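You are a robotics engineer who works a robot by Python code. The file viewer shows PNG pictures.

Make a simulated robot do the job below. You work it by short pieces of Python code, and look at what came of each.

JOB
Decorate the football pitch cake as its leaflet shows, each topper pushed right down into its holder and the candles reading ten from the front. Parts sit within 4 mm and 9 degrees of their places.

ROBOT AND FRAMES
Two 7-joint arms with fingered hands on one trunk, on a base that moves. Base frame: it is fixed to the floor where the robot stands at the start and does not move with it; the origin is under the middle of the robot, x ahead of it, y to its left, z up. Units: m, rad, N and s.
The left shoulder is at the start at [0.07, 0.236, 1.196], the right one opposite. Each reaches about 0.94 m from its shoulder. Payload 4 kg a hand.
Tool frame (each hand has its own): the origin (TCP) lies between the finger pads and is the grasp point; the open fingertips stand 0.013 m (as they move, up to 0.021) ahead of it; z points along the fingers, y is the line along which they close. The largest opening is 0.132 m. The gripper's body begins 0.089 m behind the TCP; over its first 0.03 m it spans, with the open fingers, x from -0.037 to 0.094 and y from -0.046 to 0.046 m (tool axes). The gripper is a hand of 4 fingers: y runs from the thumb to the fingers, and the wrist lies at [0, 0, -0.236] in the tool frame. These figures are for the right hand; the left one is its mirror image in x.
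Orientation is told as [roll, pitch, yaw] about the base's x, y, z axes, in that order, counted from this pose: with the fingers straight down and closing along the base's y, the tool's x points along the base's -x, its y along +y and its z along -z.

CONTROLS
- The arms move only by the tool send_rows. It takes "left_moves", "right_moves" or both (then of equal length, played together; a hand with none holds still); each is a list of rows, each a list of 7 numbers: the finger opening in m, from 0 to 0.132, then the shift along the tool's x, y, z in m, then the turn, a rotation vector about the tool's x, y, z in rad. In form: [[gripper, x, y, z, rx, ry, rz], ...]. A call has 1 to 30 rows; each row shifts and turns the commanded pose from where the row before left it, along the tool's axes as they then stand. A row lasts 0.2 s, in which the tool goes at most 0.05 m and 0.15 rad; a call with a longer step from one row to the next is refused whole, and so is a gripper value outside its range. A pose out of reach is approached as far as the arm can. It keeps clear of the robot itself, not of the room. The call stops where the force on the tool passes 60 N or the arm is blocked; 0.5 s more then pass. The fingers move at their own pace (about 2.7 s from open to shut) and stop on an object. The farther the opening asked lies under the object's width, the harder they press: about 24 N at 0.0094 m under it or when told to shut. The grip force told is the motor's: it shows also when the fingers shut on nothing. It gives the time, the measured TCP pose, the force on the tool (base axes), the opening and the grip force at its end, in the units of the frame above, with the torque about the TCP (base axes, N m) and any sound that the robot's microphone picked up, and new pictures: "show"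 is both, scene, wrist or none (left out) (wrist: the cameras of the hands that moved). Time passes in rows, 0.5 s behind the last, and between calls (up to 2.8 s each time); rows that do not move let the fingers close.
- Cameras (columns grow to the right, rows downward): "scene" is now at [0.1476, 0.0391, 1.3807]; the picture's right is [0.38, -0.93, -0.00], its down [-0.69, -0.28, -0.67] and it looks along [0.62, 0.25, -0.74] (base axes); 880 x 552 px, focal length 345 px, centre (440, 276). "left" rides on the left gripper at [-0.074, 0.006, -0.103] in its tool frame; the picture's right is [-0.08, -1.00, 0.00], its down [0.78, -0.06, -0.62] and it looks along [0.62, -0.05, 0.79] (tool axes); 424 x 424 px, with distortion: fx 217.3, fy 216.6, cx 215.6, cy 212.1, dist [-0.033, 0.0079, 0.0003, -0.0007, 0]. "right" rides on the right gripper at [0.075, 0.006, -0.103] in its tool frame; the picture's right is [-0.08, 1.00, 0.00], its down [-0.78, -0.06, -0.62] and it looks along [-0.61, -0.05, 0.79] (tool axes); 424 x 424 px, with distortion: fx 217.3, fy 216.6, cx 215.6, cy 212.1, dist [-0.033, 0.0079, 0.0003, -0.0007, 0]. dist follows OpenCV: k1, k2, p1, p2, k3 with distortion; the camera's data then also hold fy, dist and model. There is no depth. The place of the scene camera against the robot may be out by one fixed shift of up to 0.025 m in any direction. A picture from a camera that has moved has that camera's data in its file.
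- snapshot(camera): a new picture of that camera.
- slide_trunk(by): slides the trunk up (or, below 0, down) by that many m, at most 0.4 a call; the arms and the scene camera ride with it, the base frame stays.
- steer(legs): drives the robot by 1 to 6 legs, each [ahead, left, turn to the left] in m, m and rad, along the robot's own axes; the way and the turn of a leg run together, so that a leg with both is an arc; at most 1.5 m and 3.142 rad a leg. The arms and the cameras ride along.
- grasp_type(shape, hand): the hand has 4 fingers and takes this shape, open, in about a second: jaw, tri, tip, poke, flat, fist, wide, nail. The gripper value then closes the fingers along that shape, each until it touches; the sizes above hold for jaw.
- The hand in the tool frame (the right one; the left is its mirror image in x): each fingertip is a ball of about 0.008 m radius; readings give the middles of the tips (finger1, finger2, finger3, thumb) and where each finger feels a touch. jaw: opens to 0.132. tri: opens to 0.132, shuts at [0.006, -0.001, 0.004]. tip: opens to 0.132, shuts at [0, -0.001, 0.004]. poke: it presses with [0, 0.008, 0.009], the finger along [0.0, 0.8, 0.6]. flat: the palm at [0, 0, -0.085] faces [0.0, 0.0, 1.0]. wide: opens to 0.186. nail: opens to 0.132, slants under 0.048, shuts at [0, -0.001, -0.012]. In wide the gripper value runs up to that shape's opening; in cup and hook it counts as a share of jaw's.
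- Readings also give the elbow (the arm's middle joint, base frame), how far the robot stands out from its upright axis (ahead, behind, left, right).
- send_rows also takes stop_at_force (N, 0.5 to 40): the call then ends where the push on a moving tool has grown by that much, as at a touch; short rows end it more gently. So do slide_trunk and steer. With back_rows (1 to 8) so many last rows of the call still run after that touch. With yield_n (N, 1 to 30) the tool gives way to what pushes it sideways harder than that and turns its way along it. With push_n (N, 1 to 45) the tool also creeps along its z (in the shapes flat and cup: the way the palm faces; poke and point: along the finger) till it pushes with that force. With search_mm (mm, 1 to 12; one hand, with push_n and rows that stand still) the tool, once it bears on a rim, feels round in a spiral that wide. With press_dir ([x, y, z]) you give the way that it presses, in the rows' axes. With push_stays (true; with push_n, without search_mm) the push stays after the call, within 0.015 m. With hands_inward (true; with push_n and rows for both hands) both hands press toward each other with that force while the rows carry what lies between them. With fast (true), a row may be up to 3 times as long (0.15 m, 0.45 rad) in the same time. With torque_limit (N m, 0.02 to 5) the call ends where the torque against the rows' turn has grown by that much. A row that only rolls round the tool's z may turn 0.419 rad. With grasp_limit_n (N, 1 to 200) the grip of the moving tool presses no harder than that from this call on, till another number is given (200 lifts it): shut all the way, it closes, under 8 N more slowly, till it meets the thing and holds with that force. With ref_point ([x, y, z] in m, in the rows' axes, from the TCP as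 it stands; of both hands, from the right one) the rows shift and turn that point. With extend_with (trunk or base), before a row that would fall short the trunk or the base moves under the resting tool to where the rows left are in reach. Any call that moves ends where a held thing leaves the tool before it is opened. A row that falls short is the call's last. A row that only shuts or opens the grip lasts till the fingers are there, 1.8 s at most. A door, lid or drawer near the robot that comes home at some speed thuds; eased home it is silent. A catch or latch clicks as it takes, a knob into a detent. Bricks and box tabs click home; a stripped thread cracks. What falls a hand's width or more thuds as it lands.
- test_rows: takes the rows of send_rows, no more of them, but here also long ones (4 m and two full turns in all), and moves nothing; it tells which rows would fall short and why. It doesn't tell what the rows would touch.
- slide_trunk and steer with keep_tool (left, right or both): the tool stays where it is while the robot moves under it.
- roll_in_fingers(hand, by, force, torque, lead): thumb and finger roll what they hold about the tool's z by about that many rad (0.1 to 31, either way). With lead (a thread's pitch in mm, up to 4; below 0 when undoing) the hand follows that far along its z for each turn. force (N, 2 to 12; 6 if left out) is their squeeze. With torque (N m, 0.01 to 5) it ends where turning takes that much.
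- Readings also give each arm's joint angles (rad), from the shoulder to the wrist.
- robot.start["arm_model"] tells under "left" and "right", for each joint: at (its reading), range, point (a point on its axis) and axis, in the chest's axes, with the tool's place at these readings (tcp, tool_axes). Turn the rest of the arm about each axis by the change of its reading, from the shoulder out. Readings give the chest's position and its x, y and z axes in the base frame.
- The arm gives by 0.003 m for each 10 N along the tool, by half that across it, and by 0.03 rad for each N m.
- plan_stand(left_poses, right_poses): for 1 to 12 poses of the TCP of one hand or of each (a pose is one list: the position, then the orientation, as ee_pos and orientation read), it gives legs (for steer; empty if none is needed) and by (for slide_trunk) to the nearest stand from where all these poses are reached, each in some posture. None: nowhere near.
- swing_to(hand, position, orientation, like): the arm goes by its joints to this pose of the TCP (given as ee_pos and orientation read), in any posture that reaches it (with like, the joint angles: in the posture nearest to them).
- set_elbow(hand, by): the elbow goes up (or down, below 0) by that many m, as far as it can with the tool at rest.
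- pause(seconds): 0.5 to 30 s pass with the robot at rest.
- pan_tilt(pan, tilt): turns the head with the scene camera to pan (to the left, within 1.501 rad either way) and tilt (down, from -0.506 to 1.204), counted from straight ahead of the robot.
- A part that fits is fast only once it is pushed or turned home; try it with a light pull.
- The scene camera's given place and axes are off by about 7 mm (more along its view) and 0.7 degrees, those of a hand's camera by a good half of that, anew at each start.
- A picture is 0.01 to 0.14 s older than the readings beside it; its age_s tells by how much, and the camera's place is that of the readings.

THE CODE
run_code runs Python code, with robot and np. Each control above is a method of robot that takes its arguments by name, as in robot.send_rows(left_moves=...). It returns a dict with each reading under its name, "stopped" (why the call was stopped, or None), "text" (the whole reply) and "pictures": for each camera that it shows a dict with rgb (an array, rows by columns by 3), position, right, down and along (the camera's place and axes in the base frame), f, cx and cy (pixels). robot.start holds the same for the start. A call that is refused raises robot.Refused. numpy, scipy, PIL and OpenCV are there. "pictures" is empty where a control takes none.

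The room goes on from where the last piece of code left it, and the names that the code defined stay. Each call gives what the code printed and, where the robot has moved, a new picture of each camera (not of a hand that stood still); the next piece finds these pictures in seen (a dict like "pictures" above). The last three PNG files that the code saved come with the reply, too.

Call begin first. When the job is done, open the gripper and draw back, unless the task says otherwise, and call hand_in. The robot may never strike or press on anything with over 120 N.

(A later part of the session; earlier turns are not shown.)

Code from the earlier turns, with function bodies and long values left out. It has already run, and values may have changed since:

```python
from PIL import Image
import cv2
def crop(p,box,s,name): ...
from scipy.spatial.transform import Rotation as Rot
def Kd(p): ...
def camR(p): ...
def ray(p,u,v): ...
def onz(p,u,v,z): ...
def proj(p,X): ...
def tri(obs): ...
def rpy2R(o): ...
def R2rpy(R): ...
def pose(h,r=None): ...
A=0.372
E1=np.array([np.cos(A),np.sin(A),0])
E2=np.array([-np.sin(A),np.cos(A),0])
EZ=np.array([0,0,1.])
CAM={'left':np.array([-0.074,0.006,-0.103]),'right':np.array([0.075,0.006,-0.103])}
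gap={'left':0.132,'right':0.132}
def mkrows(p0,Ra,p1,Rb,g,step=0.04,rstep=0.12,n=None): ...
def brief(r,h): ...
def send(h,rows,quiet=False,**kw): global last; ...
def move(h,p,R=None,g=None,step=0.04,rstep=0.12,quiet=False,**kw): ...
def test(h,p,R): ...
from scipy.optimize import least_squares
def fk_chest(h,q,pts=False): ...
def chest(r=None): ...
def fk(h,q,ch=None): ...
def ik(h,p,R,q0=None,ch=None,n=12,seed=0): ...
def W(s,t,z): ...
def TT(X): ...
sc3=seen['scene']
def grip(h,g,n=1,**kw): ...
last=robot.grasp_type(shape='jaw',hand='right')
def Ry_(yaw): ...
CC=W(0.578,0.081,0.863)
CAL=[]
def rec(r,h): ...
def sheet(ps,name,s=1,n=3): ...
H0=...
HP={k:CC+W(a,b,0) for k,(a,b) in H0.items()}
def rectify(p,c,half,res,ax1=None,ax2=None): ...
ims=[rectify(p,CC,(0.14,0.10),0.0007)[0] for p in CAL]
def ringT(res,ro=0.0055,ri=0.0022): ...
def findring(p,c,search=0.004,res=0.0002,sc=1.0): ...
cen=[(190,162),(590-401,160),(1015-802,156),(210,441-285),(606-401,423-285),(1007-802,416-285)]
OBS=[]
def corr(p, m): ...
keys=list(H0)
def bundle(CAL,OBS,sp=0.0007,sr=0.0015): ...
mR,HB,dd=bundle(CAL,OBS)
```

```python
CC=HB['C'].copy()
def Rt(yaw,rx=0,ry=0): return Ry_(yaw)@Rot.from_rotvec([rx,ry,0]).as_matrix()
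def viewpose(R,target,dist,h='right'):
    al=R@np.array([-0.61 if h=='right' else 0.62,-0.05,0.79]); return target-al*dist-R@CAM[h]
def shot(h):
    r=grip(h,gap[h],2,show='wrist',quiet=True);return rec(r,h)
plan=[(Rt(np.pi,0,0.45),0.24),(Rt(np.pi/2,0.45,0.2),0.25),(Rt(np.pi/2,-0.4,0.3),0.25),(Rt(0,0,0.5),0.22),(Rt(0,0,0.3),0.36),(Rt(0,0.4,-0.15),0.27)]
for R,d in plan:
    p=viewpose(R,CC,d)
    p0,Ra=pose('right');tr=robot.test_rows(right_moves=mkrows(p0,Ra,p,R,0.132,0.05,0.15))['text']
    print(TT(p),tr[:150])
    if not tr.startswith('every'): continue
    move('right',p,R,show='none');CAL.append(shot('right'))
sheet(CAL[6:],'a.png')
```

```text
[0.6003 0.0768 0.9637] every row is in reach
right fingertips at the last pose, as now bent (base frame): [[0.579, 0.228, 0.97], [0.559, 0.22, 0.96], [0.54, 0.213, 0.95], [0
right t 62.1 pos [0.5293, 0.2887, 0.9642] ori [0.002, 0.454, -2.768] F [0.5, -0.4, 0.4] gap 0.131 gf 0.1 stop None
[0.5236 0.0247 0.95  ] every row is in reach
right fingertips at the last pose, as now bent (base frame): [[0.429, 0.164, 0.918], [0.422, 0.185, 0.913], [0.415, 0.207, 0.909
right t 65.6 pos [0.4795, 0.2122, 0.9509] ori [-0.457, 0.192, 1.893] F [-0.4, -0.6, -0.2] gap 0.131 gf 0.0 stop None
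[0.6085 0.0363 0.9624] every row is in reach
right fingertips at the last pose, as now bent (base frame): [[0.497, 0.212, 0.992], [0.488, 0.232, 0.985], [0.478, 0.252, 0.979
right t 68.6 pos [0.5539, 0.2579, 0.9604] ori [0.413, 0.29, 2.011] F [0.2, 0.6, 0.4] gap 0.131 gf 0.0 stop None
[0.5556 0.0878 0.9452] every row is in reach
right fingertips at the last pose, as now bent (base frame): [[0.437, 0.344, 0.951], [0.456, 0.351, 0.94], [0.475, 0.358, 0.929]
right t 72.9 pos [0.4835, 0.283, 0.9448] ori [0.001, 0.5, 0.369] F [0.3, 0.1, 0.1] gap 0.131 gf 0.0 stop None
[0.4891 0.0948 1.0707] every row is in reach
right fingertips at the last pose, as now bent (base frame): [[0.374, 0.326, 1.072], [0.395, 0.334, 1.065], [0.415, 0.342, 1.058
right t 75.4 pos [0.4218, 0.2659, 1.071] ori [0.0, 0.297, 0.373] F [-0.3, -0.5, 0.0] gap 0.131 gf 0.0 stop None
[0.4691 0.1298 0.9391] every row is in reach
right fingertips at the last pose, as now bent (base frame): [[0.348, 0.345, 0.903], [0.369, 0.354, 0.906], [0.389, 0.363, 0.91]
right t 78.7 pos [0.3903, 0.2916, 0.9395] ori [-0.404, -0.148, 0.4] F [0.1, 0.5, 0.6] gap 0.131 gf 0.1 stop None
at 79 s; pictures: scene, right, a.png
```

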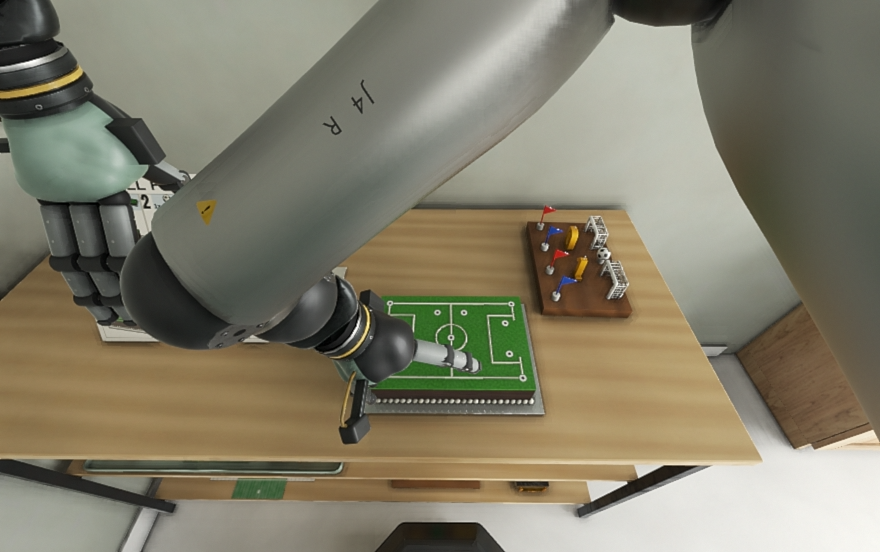

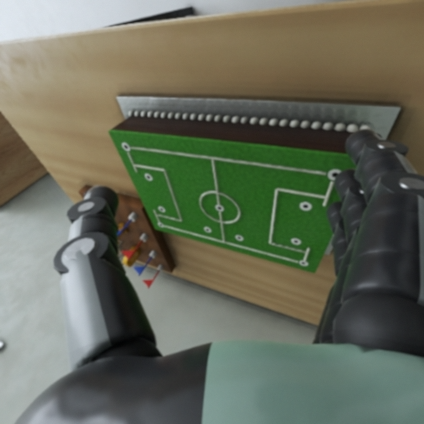

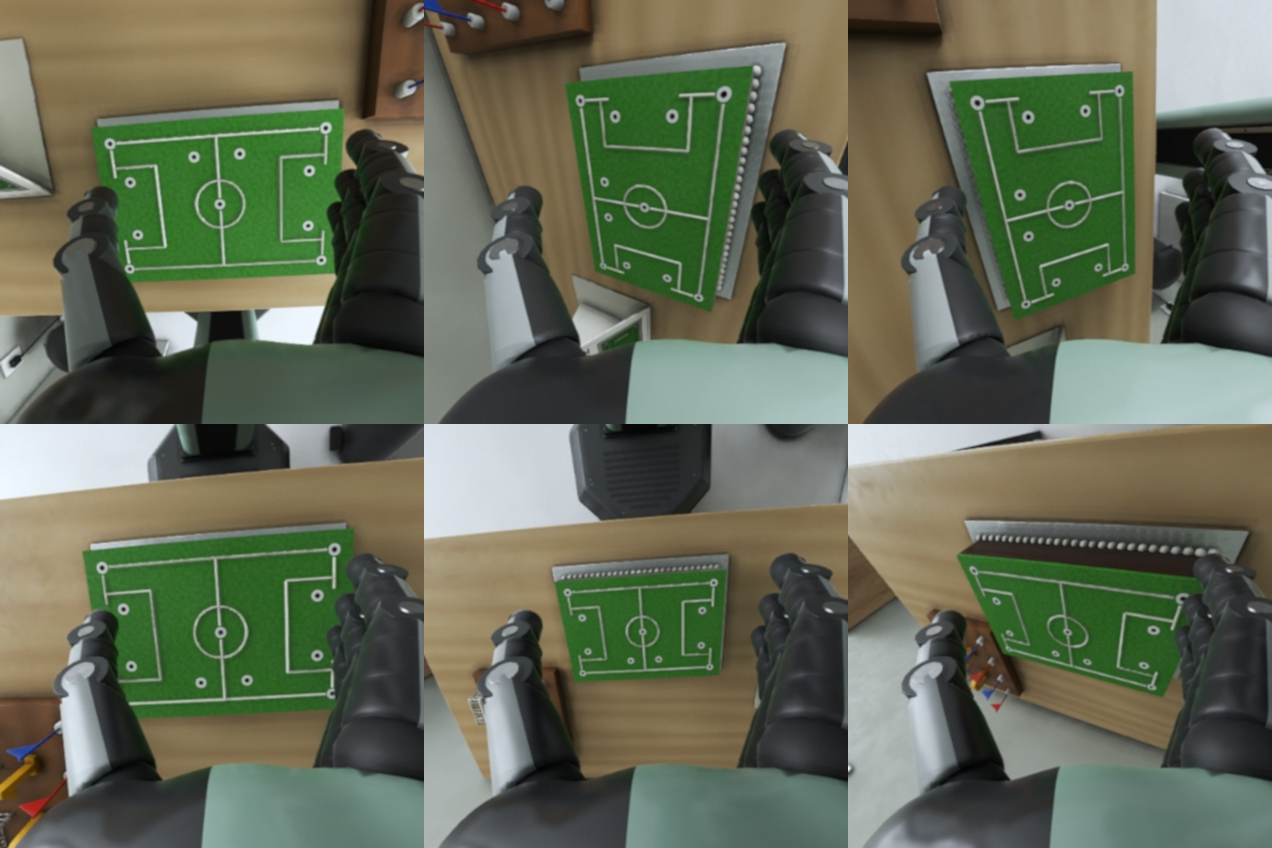

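```python
move('right',W(0.56,0.0,1.0),Ry_(0),show='none')
def detect(p,m,HB,search=0.005,th=0.8):
    out=[]
    for k in keys:
        uv,q,Xp=findring(corr(p,m),HB[k],search=search)
        if q>th: out.append((k,uv))
    return out
OBS=[(i,k,uv) for i,p in enumerate(CAL) for k,uv in detect(p,mR,HB)]
print(len(OBS))
mR,HB,dd=bundle(CAL,OBS)
print(mR*1000);print(dd*1000)
for k in keys: print(k,TT(HB[k]),TT(HB[k]-HB['C'])*1000)
SC=W(0.755,-0.175,0.85)
ST=[]
for R,d in [(Rt(0),0.24),(Rt(np.pi/2,0,0),0.24),(Rt(-np.pi/2,0,0),0.24)]:
    p=viewpose(R,SC,d);p[2]=max(p[2],0.955)
    p0,Ra=pose('right');tr=robot.test_rows(right_moves=mkrows(p0,Ra,p,R,0.132,0.05,0.15))['text']
    print(TT(p),tr[:150])
    if not tr.startswith('every'): continue
    move('right',p,R,show='none');ST.append(shot('right'));print(ST[-1]['q'])
sheet(ST,'a.png')
```

```text
right t 80.8 pos [0.5228, 0.2038, 0.9984] ori [0.0, 0.0, 0.375] F [-0.2, 0.1, -0.8] gap 0.131 gf 0.1 stop None
123
rms px 0.06086295499769995 sd [0.5136 0.5983 1.5057 1.1364 1.9382 2.7098 0.9251 0.7173 0.6355]
[-4.8222  5.2987  0.0701 -0.3973 -2.6375  1.9705]
[[ 0.3972 -0.4776  0.1089  0.3855  0.1967  0.4333]
 [-0.4207  0.5808  0.156  -0.257  -0.7566  0.5868]
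 [-0.0326 -0.2791  0.0119 -0.3293  0.415  -0.6813]
 [-0.6131  1.0798 -0.0621 -0.7252 -0.3022 -0.3102]
 [ 0.3775 -0.9066 -0.0381  0.5632  0.7264 -0.5695]
 [ 0.3629  0.6797 -0.2209 -0.4488 -0.0841  1.3548]
 [-1.1247  0.3845 -0.4206 -0.1438 -0.8912 -0.672 ]
 [ 0.1547 -0.6301 -0.4966  0.4286  0.3206 -0.3201]
 [ 0.201   0.7404  0.7192 -0.3684  0.0458  0.4042]
 [-0.1858 -0.4545 -0.2093  0.5397 -0.1184  0.3089]
 [ 0.0067  0.1371  0.2135 -0.1384  0.044  -0.1955]
 [ 0.1897 -0.3997  0.3336  0.4855  0.2016 -0.0172]]
NL [0.5022 0.1951 0.8561] [-71.8357 112.5006   0.    ]
NR [ 0.5016 -0.0292  0.8561] [ -72.4367 -111.7986    0.    ]
FL [0.6465 0.1946 0.8561] [ 72.4618 111.92     0.    ]
FR [ 0.6457 -0.0297  0.8561] [  71.684  -112.3081    0.    ]
C [0.574  0.0826 0.8561] [0. 0. 0.]
c1 [0.6262 0.1066 0.8561] [52.1746 23.9098  0.    ]
c0 [0.626  0.0585 0.8561] [ 51.9581 -24.1667   0.    ]
gLN [0.5443 0.1789 0.8561] [-29.7499  96.2597   0.    ]
gLF [0.6043 0.1787 0.8561] [30.3219 96.0583  0.    ]
gRN [ 0.5437 -0.0133  0.8561] [-30.3411 -95.9397   0.    ]
gRF [ 0.6037 -0.0135  0.8561] [ 29.7278 -96.1594   0.    ]
[ 0.6836 -0.169   0.955 ] every row is in reach
right fingertips at the last pose, as now bent (base frame): [[0.648, 0.151, 0.952], [0.67, 0.159, 0.952], [0.691, 0.167, 0.952]
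right t 83.2 pos [0.6973, 0.0904, 0.9574] ori [-0.001, -0.002, 0.371] F [0.0, -0.4, 0.6] gap 0.131 gf 0.0 stop None
[ 2.166  0.63  -2.278  1.662 -1.199  0.435  0.944]
[ 0.749  -0.2464  0.955 ] every row is in reach
right fingertips at the last pose, as now bent (base frame): [[0.726, -0.006, 0.95], [0.718, 0.015, 0.95], [0.709, 0.036, 0.95],
right t 87.1 pos [0.7871, 0.0423, 0.954] ori [0.003, -0.006, 1.945] F [-0.1, 0.4, -0.4] gap 0.131 gf 0.0 stop None
[ 2.086  0.564 -2.381  1.26  -1.204  0.567 -0.944]
[ 0.761  -0.1036  0.955 ] right hand would fall short: row 17, 18, 19, 20, 21 (row 17: joint 3, 7 at its end (1 is at the shoulder); short by 0.003 m and 0.07 rad; another post
at 88 s; pictures: scene, right, a.png
```

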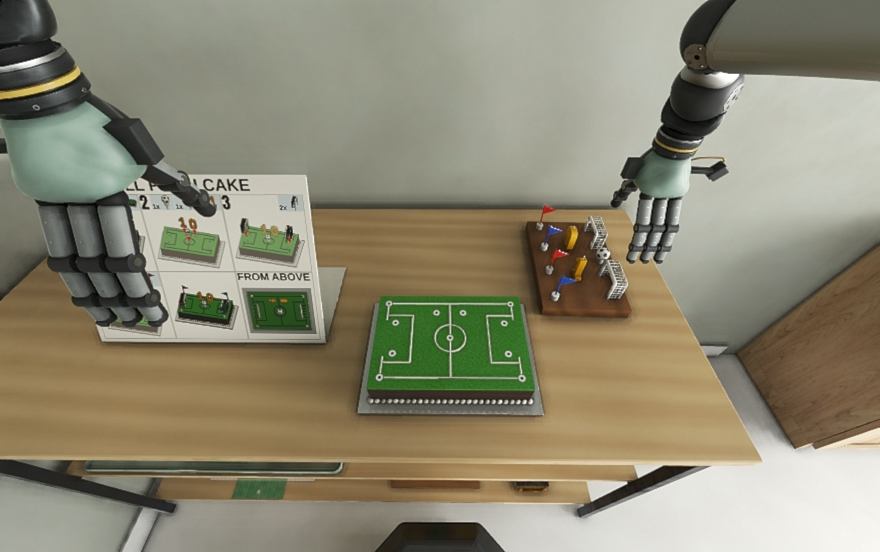

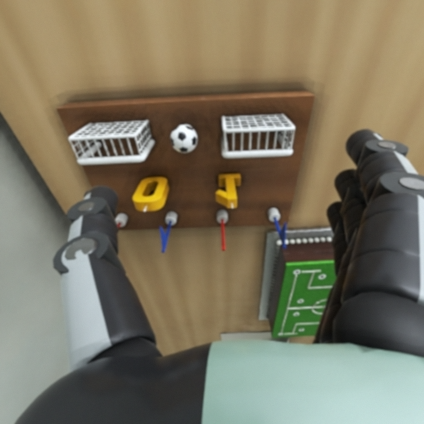

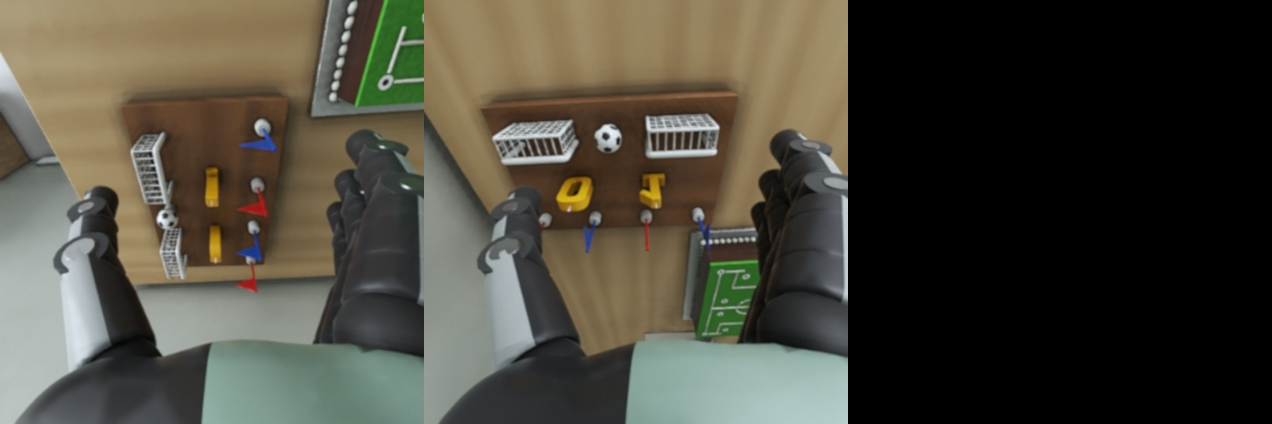

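```python
def tryview(p,R,lst=ST):
    p0,Ra=pose('right');tr=robot.test_rows(right_moves=mkrows(p0,Ra,p,R,gap['right'],0.05,0.15))['text']
    print(TT(p),tr[:100].replace('\n',' '))
    if not tr.startswith('every'): return
    move('right',p,R,show='none');lst.append(shot('right'));print(lst[-1]['q'])
tryview(W(0.80,-0.25,0.92),Rt(np.pi/2))
tryview(W(0.72,-0.25,0.92),Rt(np.pi/2))
tryview(W(0.68,-0.17,0.93),Rt(0))
tryview(W(0.73,-0.08,0.93),Rt(-1.2))
tryview(W(0.79,-0.09,0.93),Rt(-1.4))
sheet([p['rgb'][::-1,::-1][100:380,60:380] for p in ST[2:]],'a.png',s=1.6)
```

```text
[ 0.8  -0.25  0.92] every row is in reach right fingertips at the last pose, as now bent (base frame): [[0.775, 0.01, 0.
right t 88.5 pos [0.8354, 0.0577, 0.9204] ori [-0.001, 0.003, 1.943] F [-0.1, 0.0, 0.4] gap 0.131 gf 0.1 stop None
[ 1.906  0.41  -2.395  0.904 -1.192  0.649 -1.077]
[ 0.72 -0.25  0.92] every row is in reach right fingertips at the last pose, as now bent (base frame): [[0.702, -0.019, 
right t 90.1 pos [0.7608, 0.0283, 0.9189] ori [-0.004, -0.003, 1.94] F [-0.3, -0.2, -0.7] gap 0.131 gf 0.1 stop None
[ 2.025  0.688 -2.269  1.403 -1.23   0.407 -0.906]
[ 0.68 -0.17  0.93] every row is in reach right fingertips at the last pose, as now bent (base frame): [[0.648, 0.15, 0.
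right t 94.0 pos [0.6957, 0.0895, 0.9314] ori [-0.006, 0.004, 0.369] F [-0.8, 0.6, 0.6] gap 0.131 gf 0.1 stop None
[ 2.023  0.679 -2.121  1.637 -1.299  0.326  0.906]
[ 0.73 -0.08  0.93] every row is in reach right fingertips at the last pose, as now bent (base frame): [[0.748, 0.258, 0
right t 97.0 pos [0.7084, 0.1919, 0.9311] ori [0.001, 0.001, -0.827] F [0.0, -0.2, 0.1] gap 0.131 gf 0.1 stop None
[ 1.957  0.403 -2.098  1.398 -1.264  0.41   2.162]
[ 0.79 -0.09  0.93] every row is in reach right fingertips at the last pose, as now bent (base frame): [[0.821, 0.26, 0.
right t 99.1 pos [0.7688, 0.2014, 0.9306] ori [0.002, 0.005, -1.028] F [0.4, 0.3, 0.5] gap 0.131 gf 0.1 stop None
[ 1.885  0.257 -2.147  1.005 -1.306  0.517  2.131]
at 100 s; pictures: scene, right, a.png
```

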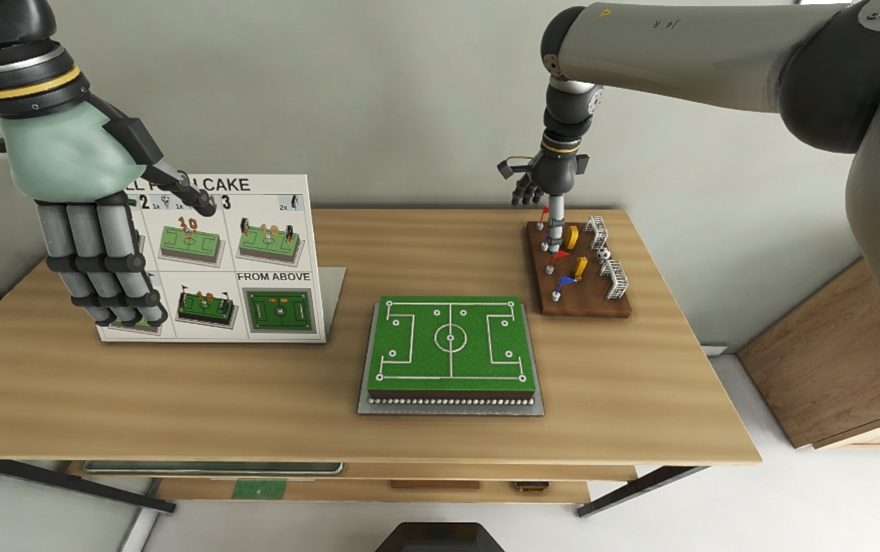

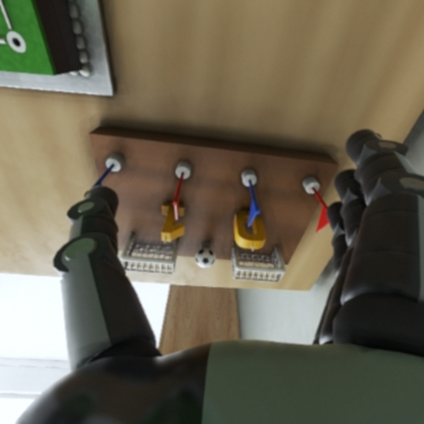

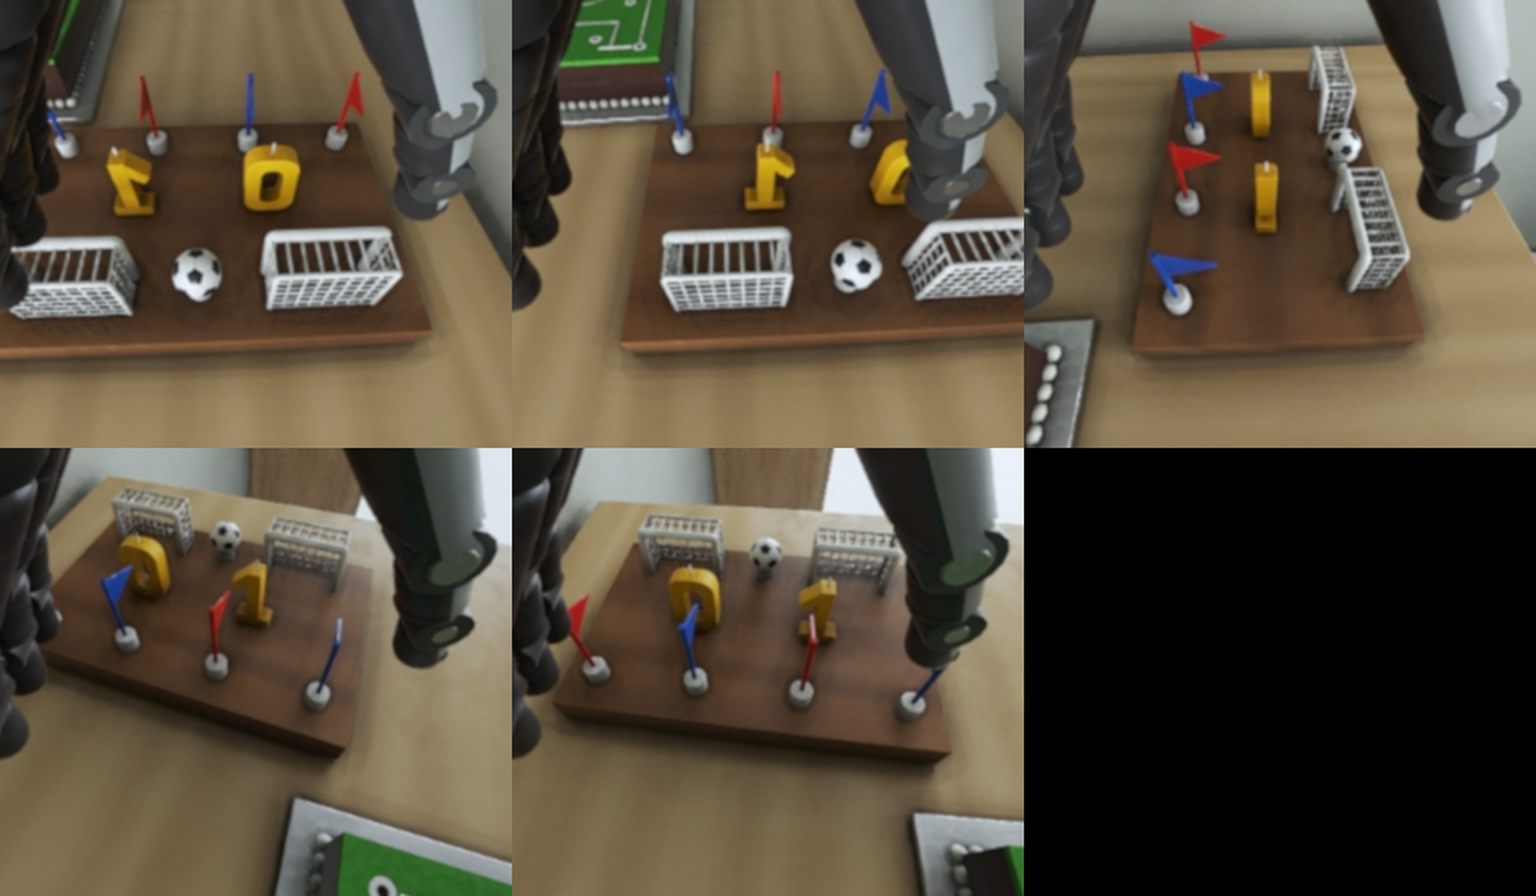

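```python
STc=[corr(p,mR) for p in ST]
def sh(i,x,y):  # sheet coords -> pixel in ST[2+i]
    x=(x-512*(i%3)+.5)/1.6-.5+60;y=(y-448*(i//3)+.5)/1.6-.5+100
    return (STc[2+i],423-x,423-y)
def T3(n,*o):
    X,e=tri([sh(*a) for a in o]);print(n,TT(X),e);return X
T3('standNR',(1,621,345),(2,1423,335))
T3('standNL',(2,1133,345),(3,347,747),(4,951,752))
T3('standFR',(0,432,328),(2,1335,70))
T3('ball',(0,196,272),(1,856,264),(2,1343,146),(3,226,535),(4,766,552))
T3('wick1',(0,114,151),(1,770,146),(2,1267,163),(3,259,563),(4,828,579))
T3('wick0',(0,273,145),(2,1260,72),(3,138,534),(4,692,567))
T3('f1top',(1,672,75),(2,1152,254),(3,339,622))
T3('f2top',(0,142,77),(1,778,72),(2,1171,144),(3,213,605),(4,813,622))
T3('f3top',(0,250,74),(1,883,70),(2,1183,72),(3,103,580),(4,683,625))
T3('f4top',(0,357,72),(2,1192,22))
T3('f1hub',(0,67,146),(1,682,143),(2,1178,299),(3,318,695),(4,912,706))
T3('f2hub',(0,156,142),(1,772,138),(2,1187,203),(3,216,666),(4,801,693))
T3('f3hub',(0,247,139),(1,861,136),(2,1194,133),(3,126,639),(4,695,681))
T3('f4hub',(0,337,137),(4,596,669))
T3('f1tip',(2,1217,265),(3,339,622),(1,668,108))
```

```text
standNR [ 0.6531 -0.2713  0.8209] [0.0004, 0.0004]
standNL [ 0.6601 -0.1013  0.8231] [0.0009, 0.0007, 0.0003]
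standFR [ 0.9167 -0.2766  0.819 ] [0.0022, 0.0022]
ball [ 0.7838 -0.2466  0.8487] [0.0005, 0.0003, 0.001, 0.0005, 0.0009]
wick1 [ 0.7416 -0.1852  0.8814] [0.0003, 0.0007, 0.0007, 0.0019, 0.0008]
wick0 [ 0.8307 -0.1881  0.8823] [0.0, 0.0005, 0.0007, 0.0003]
f1top [ 0.6843 -0.1311  0.8963] [0.0022, 0.0044, 0.0035]
f2top [ 0.7536 -0.1328  0.8935] [0.0014, 0.0006, 0.0032, 0.0024, 0.0055]
f3top [ 0.8234 -0.1325  0.8911] [0.0003, 0.0007, 0.0004, 0.0009, 0.0008]
f4top [ 0.8927 -0.1362  0.8914] [0.0001, 0.0001]
f1hub [ 0.6827 -0.1274  0.8296] [0.0008, 0.0006, 0.0008, 0.0002, 0.0012]
f2hub [ 0.7531 -0.1295  0.8303] [0.0006, 0.0004, 0.0005, 0.0007, 0.0006]
f3hub [ 0.8241 -0.132   0.8302] [0.0009, 0.0004, 0.0004, 0.0004, 0.0009]
f4hub [ 0.8946 -0.1352  0.8307] [0.0006, 0.0006]
f1tip [ 0.6822 -0.1517  0.8809] [0.004, 0.0025, 0.0032]
at 100 s; pictures: none, as the robot has not moved
```

```python
poses={'f4':W(0.8946,-0.135,0.836),'f4up':W(0.8946,-0.135,0.93),'gfar':W(0.85,-0.25,0.86),'gnear':W(0.72,-0.245,0.86),'NR':W(0.502,-0.029,0.868),'NRup':W(0.502,-0.029,0.94),'FL':W(0.646,0.195,0.868),'NL':W(0.502,0.195,0.868)}
q0=np.array(last['right_joint angles'])
for (s_,t_,hd,zc) in ((0.117,0.10,0,1.195),(0.105,0.0,0.25,1.195),(0.105,0.0,0.25,1.14),(0.105,-0.02,0.35,1.195)):
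    ch=(W(s_,t_,zc),Rot.from_euler('z',A+hd).as_matrix());out=''
    for nm,pp in poses.items():
        o=ik('right',pp,Ry_(0.8),q0=[2,0.5,-2.1,1.5,-1.2,0.3,0.3],ch=ch,n=1)
        out+=' %s:%s'%(nm,'%.2f(q4=%.2f)'%(o[0][0],o[0][1][3]) if o else '--')
    o=ik('left',W(0.455,0.23,0.85),Ry_(2.3),q0=last['left_joint angles'],ch=ch,n=1)
    print((s_,t_,hd,zc),out,'| left',o[:1])
# tool-frame camera
def toolcam(p,m):
    q=corr(p,m);R=p['R'];o=dict(q)
    o['position']=R.T@(q['position']-p['tcp'])
    for k in('right','down','along'): o[k]=R.T@q[k]
    return o
TC=toolcam(CAL[0],mR);print(TC['position'],camR(TC))
def onx(p,u,v,x):
    o,r=ray(p,u,v);return o+r*(x-o[0])/r[0]
for n,(u,v),x in (('th tip',(182,195),0),('th j',(160,201),0.009),('th mid',(97,243),0.01),('th base',(125,350),0),('f tip',(265,189),0),('f j',(298,189),0.009),('f mid',(349,229),0.01)):
    print(n,onx(TC,u,v,x))
print(proj(TC,[[-0.0001,0.0229,0.0053],[0.0003,-0.0241,0.0027]]))
```

```text
(0.117, 0.1, 0, 1.195)  f4:-- f4up:-- gfar:-- gnear:0.26(q4=1.35) NR:0.25(q4=2.26) NRup:0.21(q4=2.30) FL:0.22(q4=1.26) NL:0.28(q4=1.80) | left []
(0.105, 0.0, 0.25, 1.195)  f4:-- f4up:-- gfar:0.23(q4=0.80) gnear:0.22(q4=1.61) NR:0.23(q4=2.28) NRup:0.19(q4=2.32) FL:0.27(q4=1.17) NL:0.29(q4=1.66) | left []
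(0.105, 0.0, 0.25, 1.14)  f4:-- f4up:-- gfar:0.20(q4=0.84) gnear:0.18(q4=1.64) NR:0.20(q4=2.32) NRup:0.20(q4=2.32) FL:0.27(q4=1.21) NL:0.31(q4=1.70) | left [(4.440892098500626e-16, array([-1.1282,  2.5656,  1.127 ,  2.2547, -1.191 ,  0.1699,  0.5366]), array([0.1486, 0.5668, 1.2607]))]
(0.105, -0.02, 0.35, 1.195)  f4:0.05(q4=0.52) f4up:0.00(q4=0.54) gfar:0.21(q4=0.98) gnear:0.17(q4=1.70) NR:0.19(q4=2.32) NRup:0.15(q4=2.37) FL:0.34(q4=1.23) NL:0.36(q4=1.69) | left []
[ 0.0708  0.0014 -0.1056] [[-0.0808 -0.7842 -0.6153]
 [ 0.9967 -0.063  -0.0505]
 [ 0.0008 -0.6173  0.7867]]
th tip [ 0.     -0.0247  0.0038]
th j [ 0.009  -0.0323 -0.0144]
th mid [ 0.01   -0.0527 -0.0436]
th base [ 0.     -0.0319 -0.0804]
f tip [0.     0.0251 0.0042]
f j [ 0.009   0.0384 -0.0118]
f mid [ 0.01    0.0486 -0.0439]
[[261.0493 188.4257]
 [182.7098 195.4944]]
at 100 s; pictures: none, as the robot has not moved
```

```python
sc4=seen['scene']
def edge2(a,b):
    (o1,r1),(o2,r2)=ray(*a),ray(*b);o1,r1,o2,r2=TT(o1),TT(r1),TT(o2),TT(r2)
    M=np.array([[r1[0],-r2[0]],[r1[2],-r2[2]]]);t=np.linalg.solve(M,(o2-o1)[[0,2]]);return (o1+t[0]*r1)
print('low shelf',edge2((sc3,440,461),(sc4,440,502.5)),'mid',edge2((sc3,440,429.5),(sc4,440,479)),'top',edge2((sc3,440,386),(sc4,440,461)))
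print('leg',TT(tri([(sc3,546,477),(sc4,582,517)])[0]))
for z in (0.1,0.2,0.3):print(z,TT(onz(sc4,440,502.5,z)),TT(onz(sc4,400,522,z)),TT(onz(sc4,478,522,z)))
crop(CAL[10],(100,0,330,140),4,'a.png')
for z in (0.15,0.25):
  print([TT(onz(corr(CAL[10],mR),u,v,z)).round(3) for u,v in ((181,95),(254,91),(284,57),(150,62))])
q0=np.array(last['right_joint angles'])
for (s_,t_,hd,zc) in ((0.095,-0.06,0.5,1.195),(0.095,-0.08,0.6,1.195)):
    ch=(W(s_,t_,zc),Rot.from_euler('z',A+hd).as_matrix());out=''
    for nm,pp in poses.items():
        o=ik('right',pp,Ry_(0.8),q0=[2,0.5,-2.1,1.5,-1.2,0.3,0.3],ch=ch,n=1)
        out+='\n %s:%s'%(nm,'%.2f %s'%(o[0][0],o[0][1].round(2)) if o else '--')
    o=ik('left',W(0.455,0.23,0.85),Ry_(2.3),q0=last['left_joint angles'],ch=ch,n=6)
    print((s_,t_,hd,zc),out,'| left',o)
```

```text
low shelf [0.4417 0.0007 0.1318] mid [0.4492 0.0011 0.425 ] top [0.3991 0.0016 0.8145]
leg [ 0.4237 -0.3751 -0.0171]
0.1 [0.4461 0.101  0.1   ] [0.3959 0.2223 0.1   ] [ 0.3964 -0.0144  0.1   ]
0.2 [0.4322 0.101  0.2   ] [0.386  0.2128 0.2   ] [ 0.3864 -0.0053  0.2   ]
0.3 [0.4184 0.1011 0.3   ] [0.3761 0.2034 0.3   ] [0.3765 0.0037 0.3   ]
[array([ 0.301, -0.069,  0.15 ]), array([0.31 , 0.244, 0.15 ]), array([0.194, 0.367, 0.15 ]), array([ 0.168, -0.182,  0.15 ])]
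[array([ 0.316, -0.053,  0.25 ]), array([0.324, 0.229, 0.25 ]), array([0.219, 0.341, 0.25 ]), array([ 0.195, -0.155,  0.25 ])]
(0.095, -0.06, 0.5, 1.195) 
 f4:0.26 [ 1.66  0.5  -2.29  0.62 -1.21  0.58 -0.09]
 f4up:0.11 [ 1.87  0.48 -2.45  0.72 -1.27  0.72 -0.08]
 gfar:0.19 [ 1.83  0.92 -2.18  1.1  -1.28  0.32 -0.12]
 gnear:0.10 [ 1.94  1.25 -2.12  1.77 -1.36  0.08  0.2 ]
 NR:0.18 [ 1.97  0.65 -2.11  2.34 -1.15  0.04  1.31]
 NRup:0.13 [ 2.19  0.67 -2.08  2.38 -1.16  0.26  1.34]
 FL:0.33 [ 1.83  0.07 -2.14  1.23 -1.13  0.43  0.88]
 NL:0.38 [ 1.9   0.04 -2.05  1.67 -1.08  0.29  1.32] | left []
(0.095, -0.08, 0.6, 1.195) 
 f4:0.23 [ 1.69  0.68 -2.19  0.79 -1.24  0.44 -0.05]
 f4up:0.16 [ 1.93  0.66 -2.37  0.86 -1.31  0.59 -0.04]
 gfar:0.15 [ 1.87  1.08 -2.16  1.2  -1.32  0.24 -0.09]
 gnear:0.03 [ 1.89  1.39 -2.01  1.83 -1.44  0.02  0.23]
 NR:0.14 [ 1.98  0.72 -2.12  2.37 -1.17  0.03  1.37]
 NRup:0.10 [ 2.21  0.74 -2.09  2.42 -1.18  0.25  1.41]
 FL:0.33 [ 1.84  0.17 -2.14  1.28 -1.14  0.4   0.93]
 NL:0.38 [ 1.91  0.12 -2.06  1.69 -1.08  0.28  1.36] | left []
at 100 s; pictures: a.png
```

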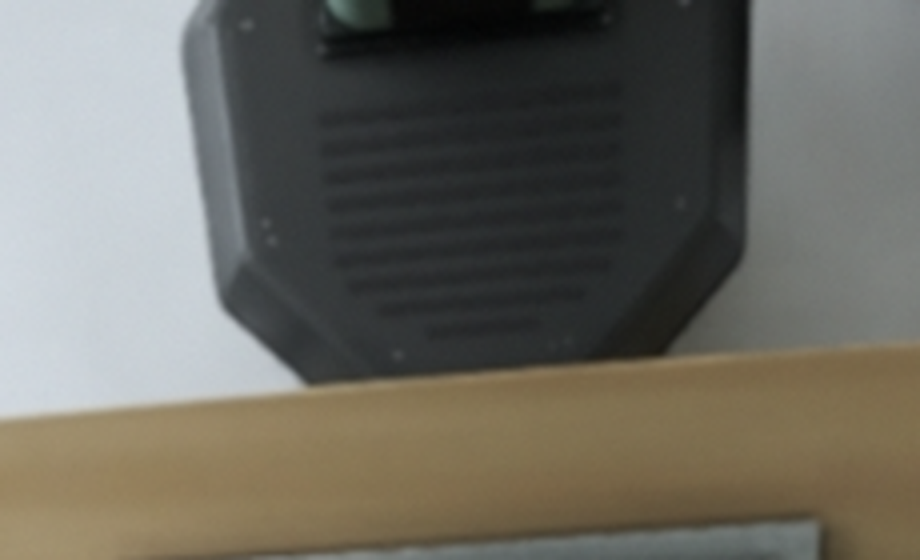

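```python
move('right',W(0.76,-0.09,1.0),show='none')
move('right',W(0.57,-0.05,1.02),Ry_(0),show='none')
last=robot.steer(legs=[[-0.02,-0.14,0],[0,0,0.48]]);print(last['stopped'],TT(last['chest position']),last['robot x, y, heading'])
last=robot.pan_tilt(pan=-0.45,tilt=0.95)
print(TT(last['left_ee_pos']),TT(last['right_ee_pos']))
test('left',W(0.45,0.25,0.87),Ry_(2.3))
for o in ik('left',W(0.45,0.25,0.87),Ry_(2.3),q0=last['left_joint angles'],n=10):print(o)
```

```text
right t 100.6 pos [0.7411, 0.1932, 1.0005] ori [0.0, 0.003, -1.028] F [-0.1, -0.2, 0.1] gap 0.131 gf 0.0 stop None
right t 103.6 pos [0.5487, 0.1606, 1.0165] ori [-0.003, -0.007, 0.374] F [0.6, -0.3, 0.2] gap 0.131 gf 0.0 stop None
None [ 0.0979 -0.0378  1.1951] [0.1016, -0.0049, 0.848]
[0.3236 0.3889 1.1208] [0.5673 0.0387 1.018 ]
left hand would fall short: row 6, 7 (row 6: joint 1, 2 at its end (1 is at the shoulder); short by 0.033 m and 0.017 rad; another posture of the arm reaches the last pose; with extend_with the robot looks for a place from which the rows are in reach)
left fingertips at the last pose, as now bent (base frame): [[0.275, 0.341, 0.865], [0.295, 0.33, 0.865], [0.316, 0.32, 0.865], [0.363, 0.464, 0.866]]
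(0.37085438826392436, array([ 1.9531,  0.3889, -2.0879,  2.0137, -1.0952,  0.1687,  0.251 ]), array([0.0978, 0.5115, 1.3049]))
at 108 s; pictures: scene, right, left
```

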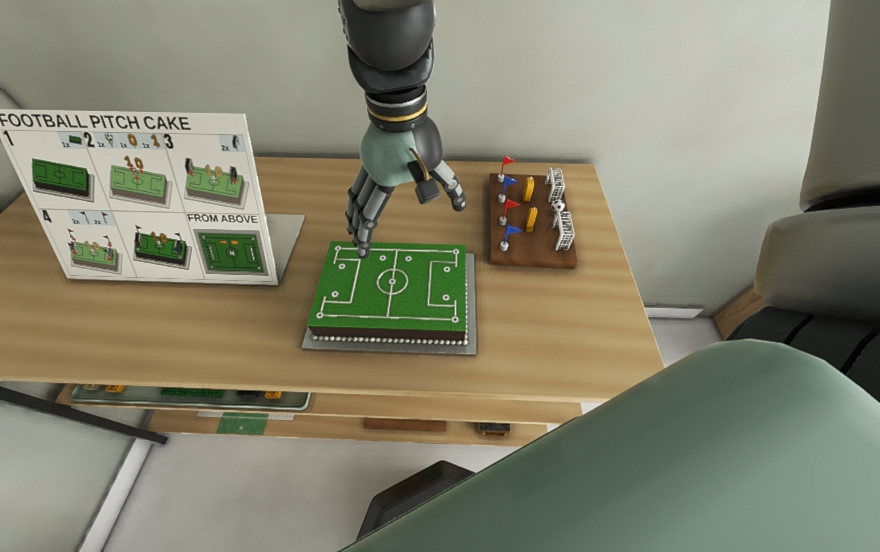

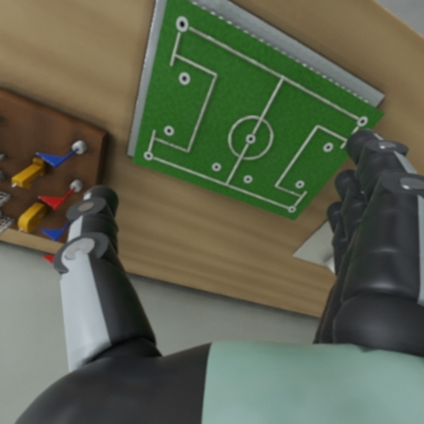

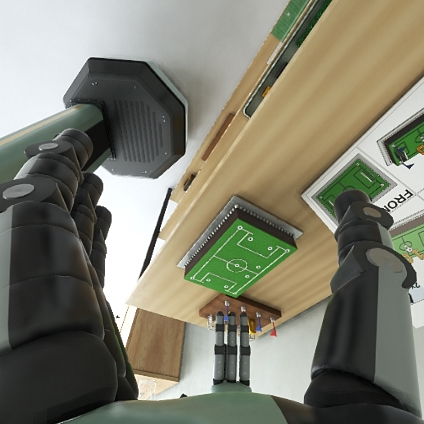

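```python
pL=W(0.36,0.36,1.05);o=ik('left',pL,Ry_(2.3),q0=[2.2,0.6,-2.1,2.1,-1.2,0.4,0.2],n=1);print(o)
last=robot.swing_to(hand='left',position=list(map(float,pL)),orientation=list(map(float,R2rpy(Ry_(2.3)))),like=list(map(float,o[0][1])))
brief(last,'left');print(last['left_joint angles'])
test('left',W(0.445,0.25,0.865),Ry_(2.3))
```

```text
[(0.18040815994598547, array([ 2.52  ,  0.7766, -2.186 ,  2.1979, -1.2857,  0.5769, -0.0237]), array([-0.0864,  0.4811,  1.4011]))]
Traceback (most recent call last):
  File "code29", line 3, in <module>
    last=robot.swing_to(hand='left',position=list(map(float,pL)),orientation=list(map(float,R2rpy(Ry_(2.3)))),like=list(map(float,o[0][1])))
Refused: it found no way there; nothing moved
at 108 s; pictures: scene
```

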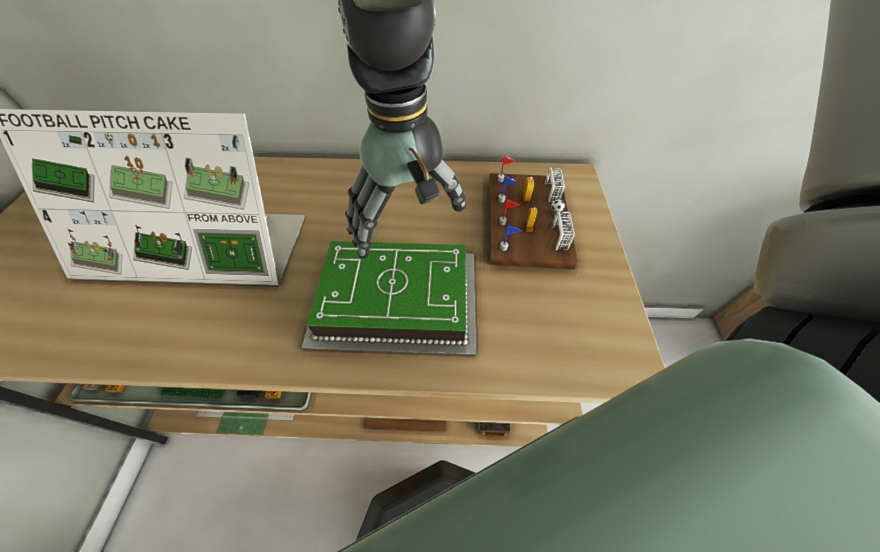

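```python
pL=W(0.19,0.60,1.0)
test('left',pL,Ry_(2.3))
move('left',pL,Ry_(2.3),show='none');print(last['left_joint angles'],TT(last['left_elbow']))
o=ik('left',pL,Ry_(2.3),q0=[2.2,1.2,-2.1,2.1,-1.2,0.4,0.2],n=8)
for x in o:print(x)
```

```text
every row is in reach
left fingertips at the last pose, as now bent (base frame): [[-0.095, 0.572, 0.995], [-0.074, 0.562, 0.995], [-0.054, 0.551, 0.995], [-0.006, 0.695, 0.996]]
left t 109.7 pos [-0.0405, 0.6263, 1.0001] ori [-0.008, 0.002, 2.675] F [0.1, 0.3, 0.2] gap 0.132 gf 0.1 stop None
[0.052, 2.164, -0.206, 1.99, -1.173, 0.476, -0.88] [-0.0702  0.4685  1.3858]
(0.3616222131617568, array([ 2.3186, -0.0398,  1.9372,  1.9887,  0.9532,  0.5524, -0.1651]), array([0.1308, 0.4137, 1.4247]))
(0.3253098533210008, array([-0.0065,  2.2403, -0.2327,  1.9772, -1.0699,  0.5191, -0.8591]), array([-0.218 ,  0.4117,  1.4057]))
at 110 s; pictures: scene, left
```

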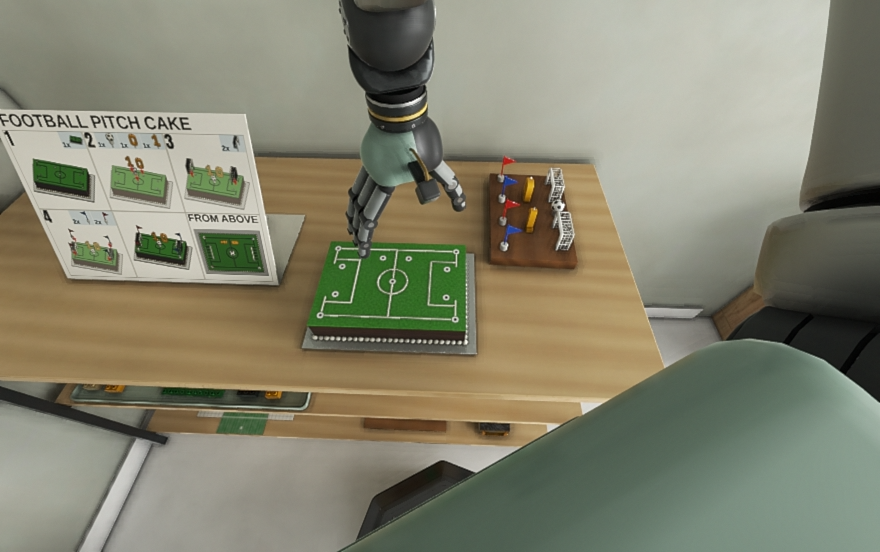

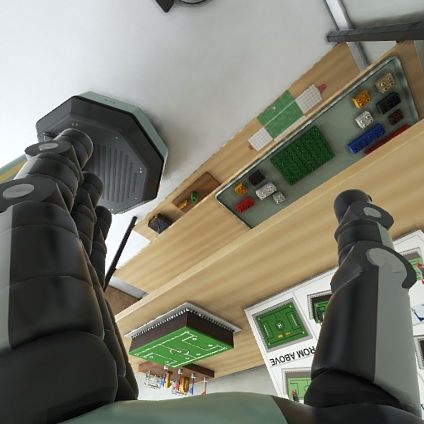

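```python
qc=np.array(last['left_joint angles'])
qa=np.array([0.05,1.68,-0.2,1.9,-1.2,0.0,-0.8]);qb=np.array([1.75,1.40,-1.9,1.9,-1.2,0.0,-0.6])
for q1,q2 in((qc,qa),(qa,qb)):
    for u in np.linspace(0,1,5):
        q=q1+(q2-q1)*u;p,R=fk('left',q);c,C=chest();print(TT(p),R[:,2],TT(c+C@fk_chest('left',q,True)[3]))
```

```text
[0.1871 0.5961 1.0009] [ 0.0069  0.0073 -1.    ] [-0.07    0.4708  1.3862]
[0.1993 0.6089 0.9699] [ 0.0483  0.0456 -0.9978] [-0.0778  0.49    1.3498]
[0.2117 0.6185 0.9383] [ 0.0848  0.0816 -0.9931] [-0.0834  0.5052  1.311 ]
[0.2241 0.6245 0.906 ] [ 0.1153  0.1147 -0.9867] [-0.0867  0.5162  1.2707]
[0.2365 0.6269 0.8734] [ 0.1392  0.1446 -0.9797] [-0.0878  0.5228  1.2292]
[0.2365 0.6269 0.8734] [ 0.1392  0.1446 -0.9797] [-0.0878  0.5228  1.2292]
[0.243  0.6075 0.8531] [ 0.1929  0.0995 -0.9762] [-0.0924  0.5225  1.2035]
[0.2682 0.5819 0.8395] [ 0.2356  0.0557 -0.9703] [-0.0788  0.5279  1.1848]
[0.2965 0.5629 0.8386] [ 0.2433  0.0351 -0.9694] [-0.0545  0.5362  1.183 ]
[0.314  0.5623 0.851 ] [ 0.2086  0.057  -0.9764] [-0.0309  0.5426  1.202 ]
at 110 s; pictures: none, as the robot has not moved
```

```python
qa=np.array([0.05,1.72,-0.2,2.2,-1.2,0.0,-0.8]);qb=np.array([1.9,1.35,-2.05,2.2,-1.2,0.1,-0.6])
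for q1,q2 in((qc,qa),(qa,qb)):
    for u in np.linspace(0,1,4):
        q=q1+(q2-q1)*u;p,R=fk('left',q);print(TT(p),R[:,2])
def swingq(h,q):
    global last
    p,R=fk(h,q)
    last=robot.swing_to(hand=h,position=list(map(float,p)),orientation=list(map(float,R2rpy(R))),like=list(map(float,q)));brief(last,h);print(last[h+'_joint angles'])
swingq('left',qa);swingq('left',qb)
```

```text
[0.1871 0.5961 1.0009] [ 0.0069  0.0073 -1.    ]
[0.1993 0.5775 0.9515] [ 0.0391  0.0207 -0.999 ]
[0.2174 0.5521 0.9093] [ 0.0867  0.0421 -0.9954]
[0.2406 0.5211 0.8758] [ 0.1501  0.0704 -0.9862]
[0.2406 0.5211 0.8758] [ 0.1501  0.0704 -0.9862]
[0.2571 0.4774 0.8547] [ 0.2533 -0.0422 -0.9665]
[0.2905 0.43   0.8499] [ 0.2836 -0.135  -0.9494]
[0.3004 0.4246 0.8615] [ 0.2028 -0.1291 -0.9707]
left t 112.0 pos [0.0339, 0.5729, 0.8758] ori [-0.138, 0.092, 2.571] F [0.4, 0.1, -0.3] gap 0.132 gf 0.1 stop None
[0.082, 1.745, -0.251, 2.211, -1.168, 0.009, -0.798]
left t 117.2 pos [0.1265, 0.5065, 0.8634] ori [-0.002, 0.246, 2.557] F [-0.7, 0.2, -0.6] gap 0.132 gf 0.1 stop None
[1.948, 1.353, -2.091, 2.211, -1.196, 0.108, -0.593]
at 117 s; pictures: scene, left
```

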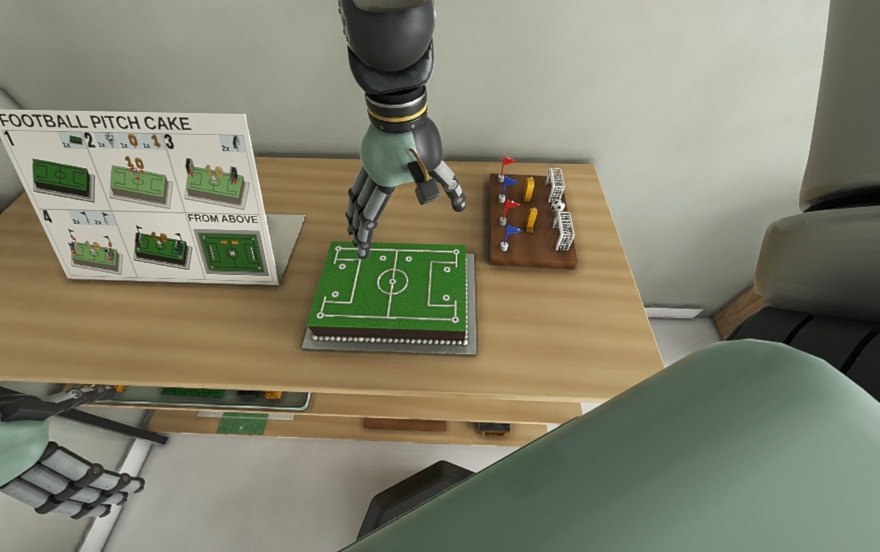

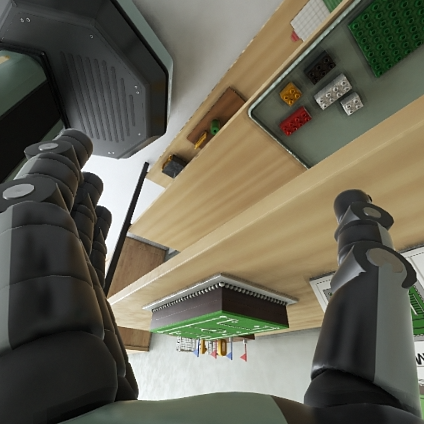

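```python
CAL2=[shot('right')]
move('right',W(0.53,0.06,0.95),Ry_(0),show='none');CAL2.append(shot('right'))
move('right',W(0.60,0.02,0.95),Ry_(np.pi/2),show='none');CAL2.append(shot('right'))
move('right',W(0.63,0.07,0.94),Ry_(np.pi),show='none');CAL2.append(shot('right'))
move('right',W(0.62,-0.05,0.97),Ry_(np.pi/2),show='none')
move('left',W(0.36,0.36,0.95),Ry_(2.3),show='none')
LCAL=[]
move('left',W(0.48,0.2,0.95),Ry_(2.3),show='none');LCAL.append(shot('left'))
move('left',W(0.44,0.23,0.87),Ry_(2.4),show='none');LCAL.append(shot('left'));print(LCAL[-1]['q'])
def detect2(p,m,HB,search=0.012,th=0.8):
    out=[]
    for k in keys:
        uv,q,Xp=findring(corr(p,m),HB[k],search=search,res=0.0003)
        if q>th: out.append((k,uv,Xp-HB[k]))
    return out
for p in CAL2:
    d=detect2(p,mR,HB);print(len(d),TT(np.mean([x[2] for x in d],0))*1000,TT(np.std([x[2] for x in d],0))*1000)
```

```text
right t 119.6 pos [0.4715, 0.2486, 0.9473] ori [0.001, 0.0, 0.373] F [0.0, 0.0, 1.0] gap 0.131 gf 0.0 stop None
right t 123.4 pos [0.5522, 0.2376, 0.9517] ori [0.003, 0.002, 1.94] F [-0.3, 0.2, 0.1] gap 0.131 gf 0.1 stop None
right t 127.3 pos [0.5611, 0.2936, 0.9385] ori [0.002, -0.002, -2.769] F [-0.6, -0.4, 0.4] gap 0.131 gf 0.1 stop None
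right t 131.3 pos [0.5966, 0.1793, 0.97] ori [-0.008, 0.005, 1.947] F [-0.2, -0.4, 0.1] gap 0.131 gf 0.0 stop None
left t 132.7 pos [0.2038, 0.4637, 0.9508] ori [-0.003, -0.002, 2.677] F [-0.1, -0.1, -0.3] gap 0.132 gf 0.1 stop None
left t 135.0 pos [0.3747, 0.3604, 0.9506] ori [0.003, -0.001, 2.666] F [-1.0, -0.5, 0.0] gap 0.132 gf 0.0 stop None
left t 136.6 pos [0.3256, 0.3734, 0.8711] ori [0.002, -0.003, 2.77] F [-0.6, -0.3, -0.6] gap 0.132 gf 0.0 stop None
[ 1.915  0.38  -2.011  2.066 -1.155  0.138  0.419]
11 [ 0.2455 -0.4636  0.    ] [0.1784 0.0623 0.    ]
9 [-1.1333  0.5333  0.    ] [0.5011 0.2828 0.    ]
11 [-1.4727 -0.5182  0.    ] [0.3064 0.2144 0.    ]
11 [-1.6909 -0.1364  0.    ] [0.2781 0.1221 0.    ]
at 137 s; pictures: scene, right, left
```

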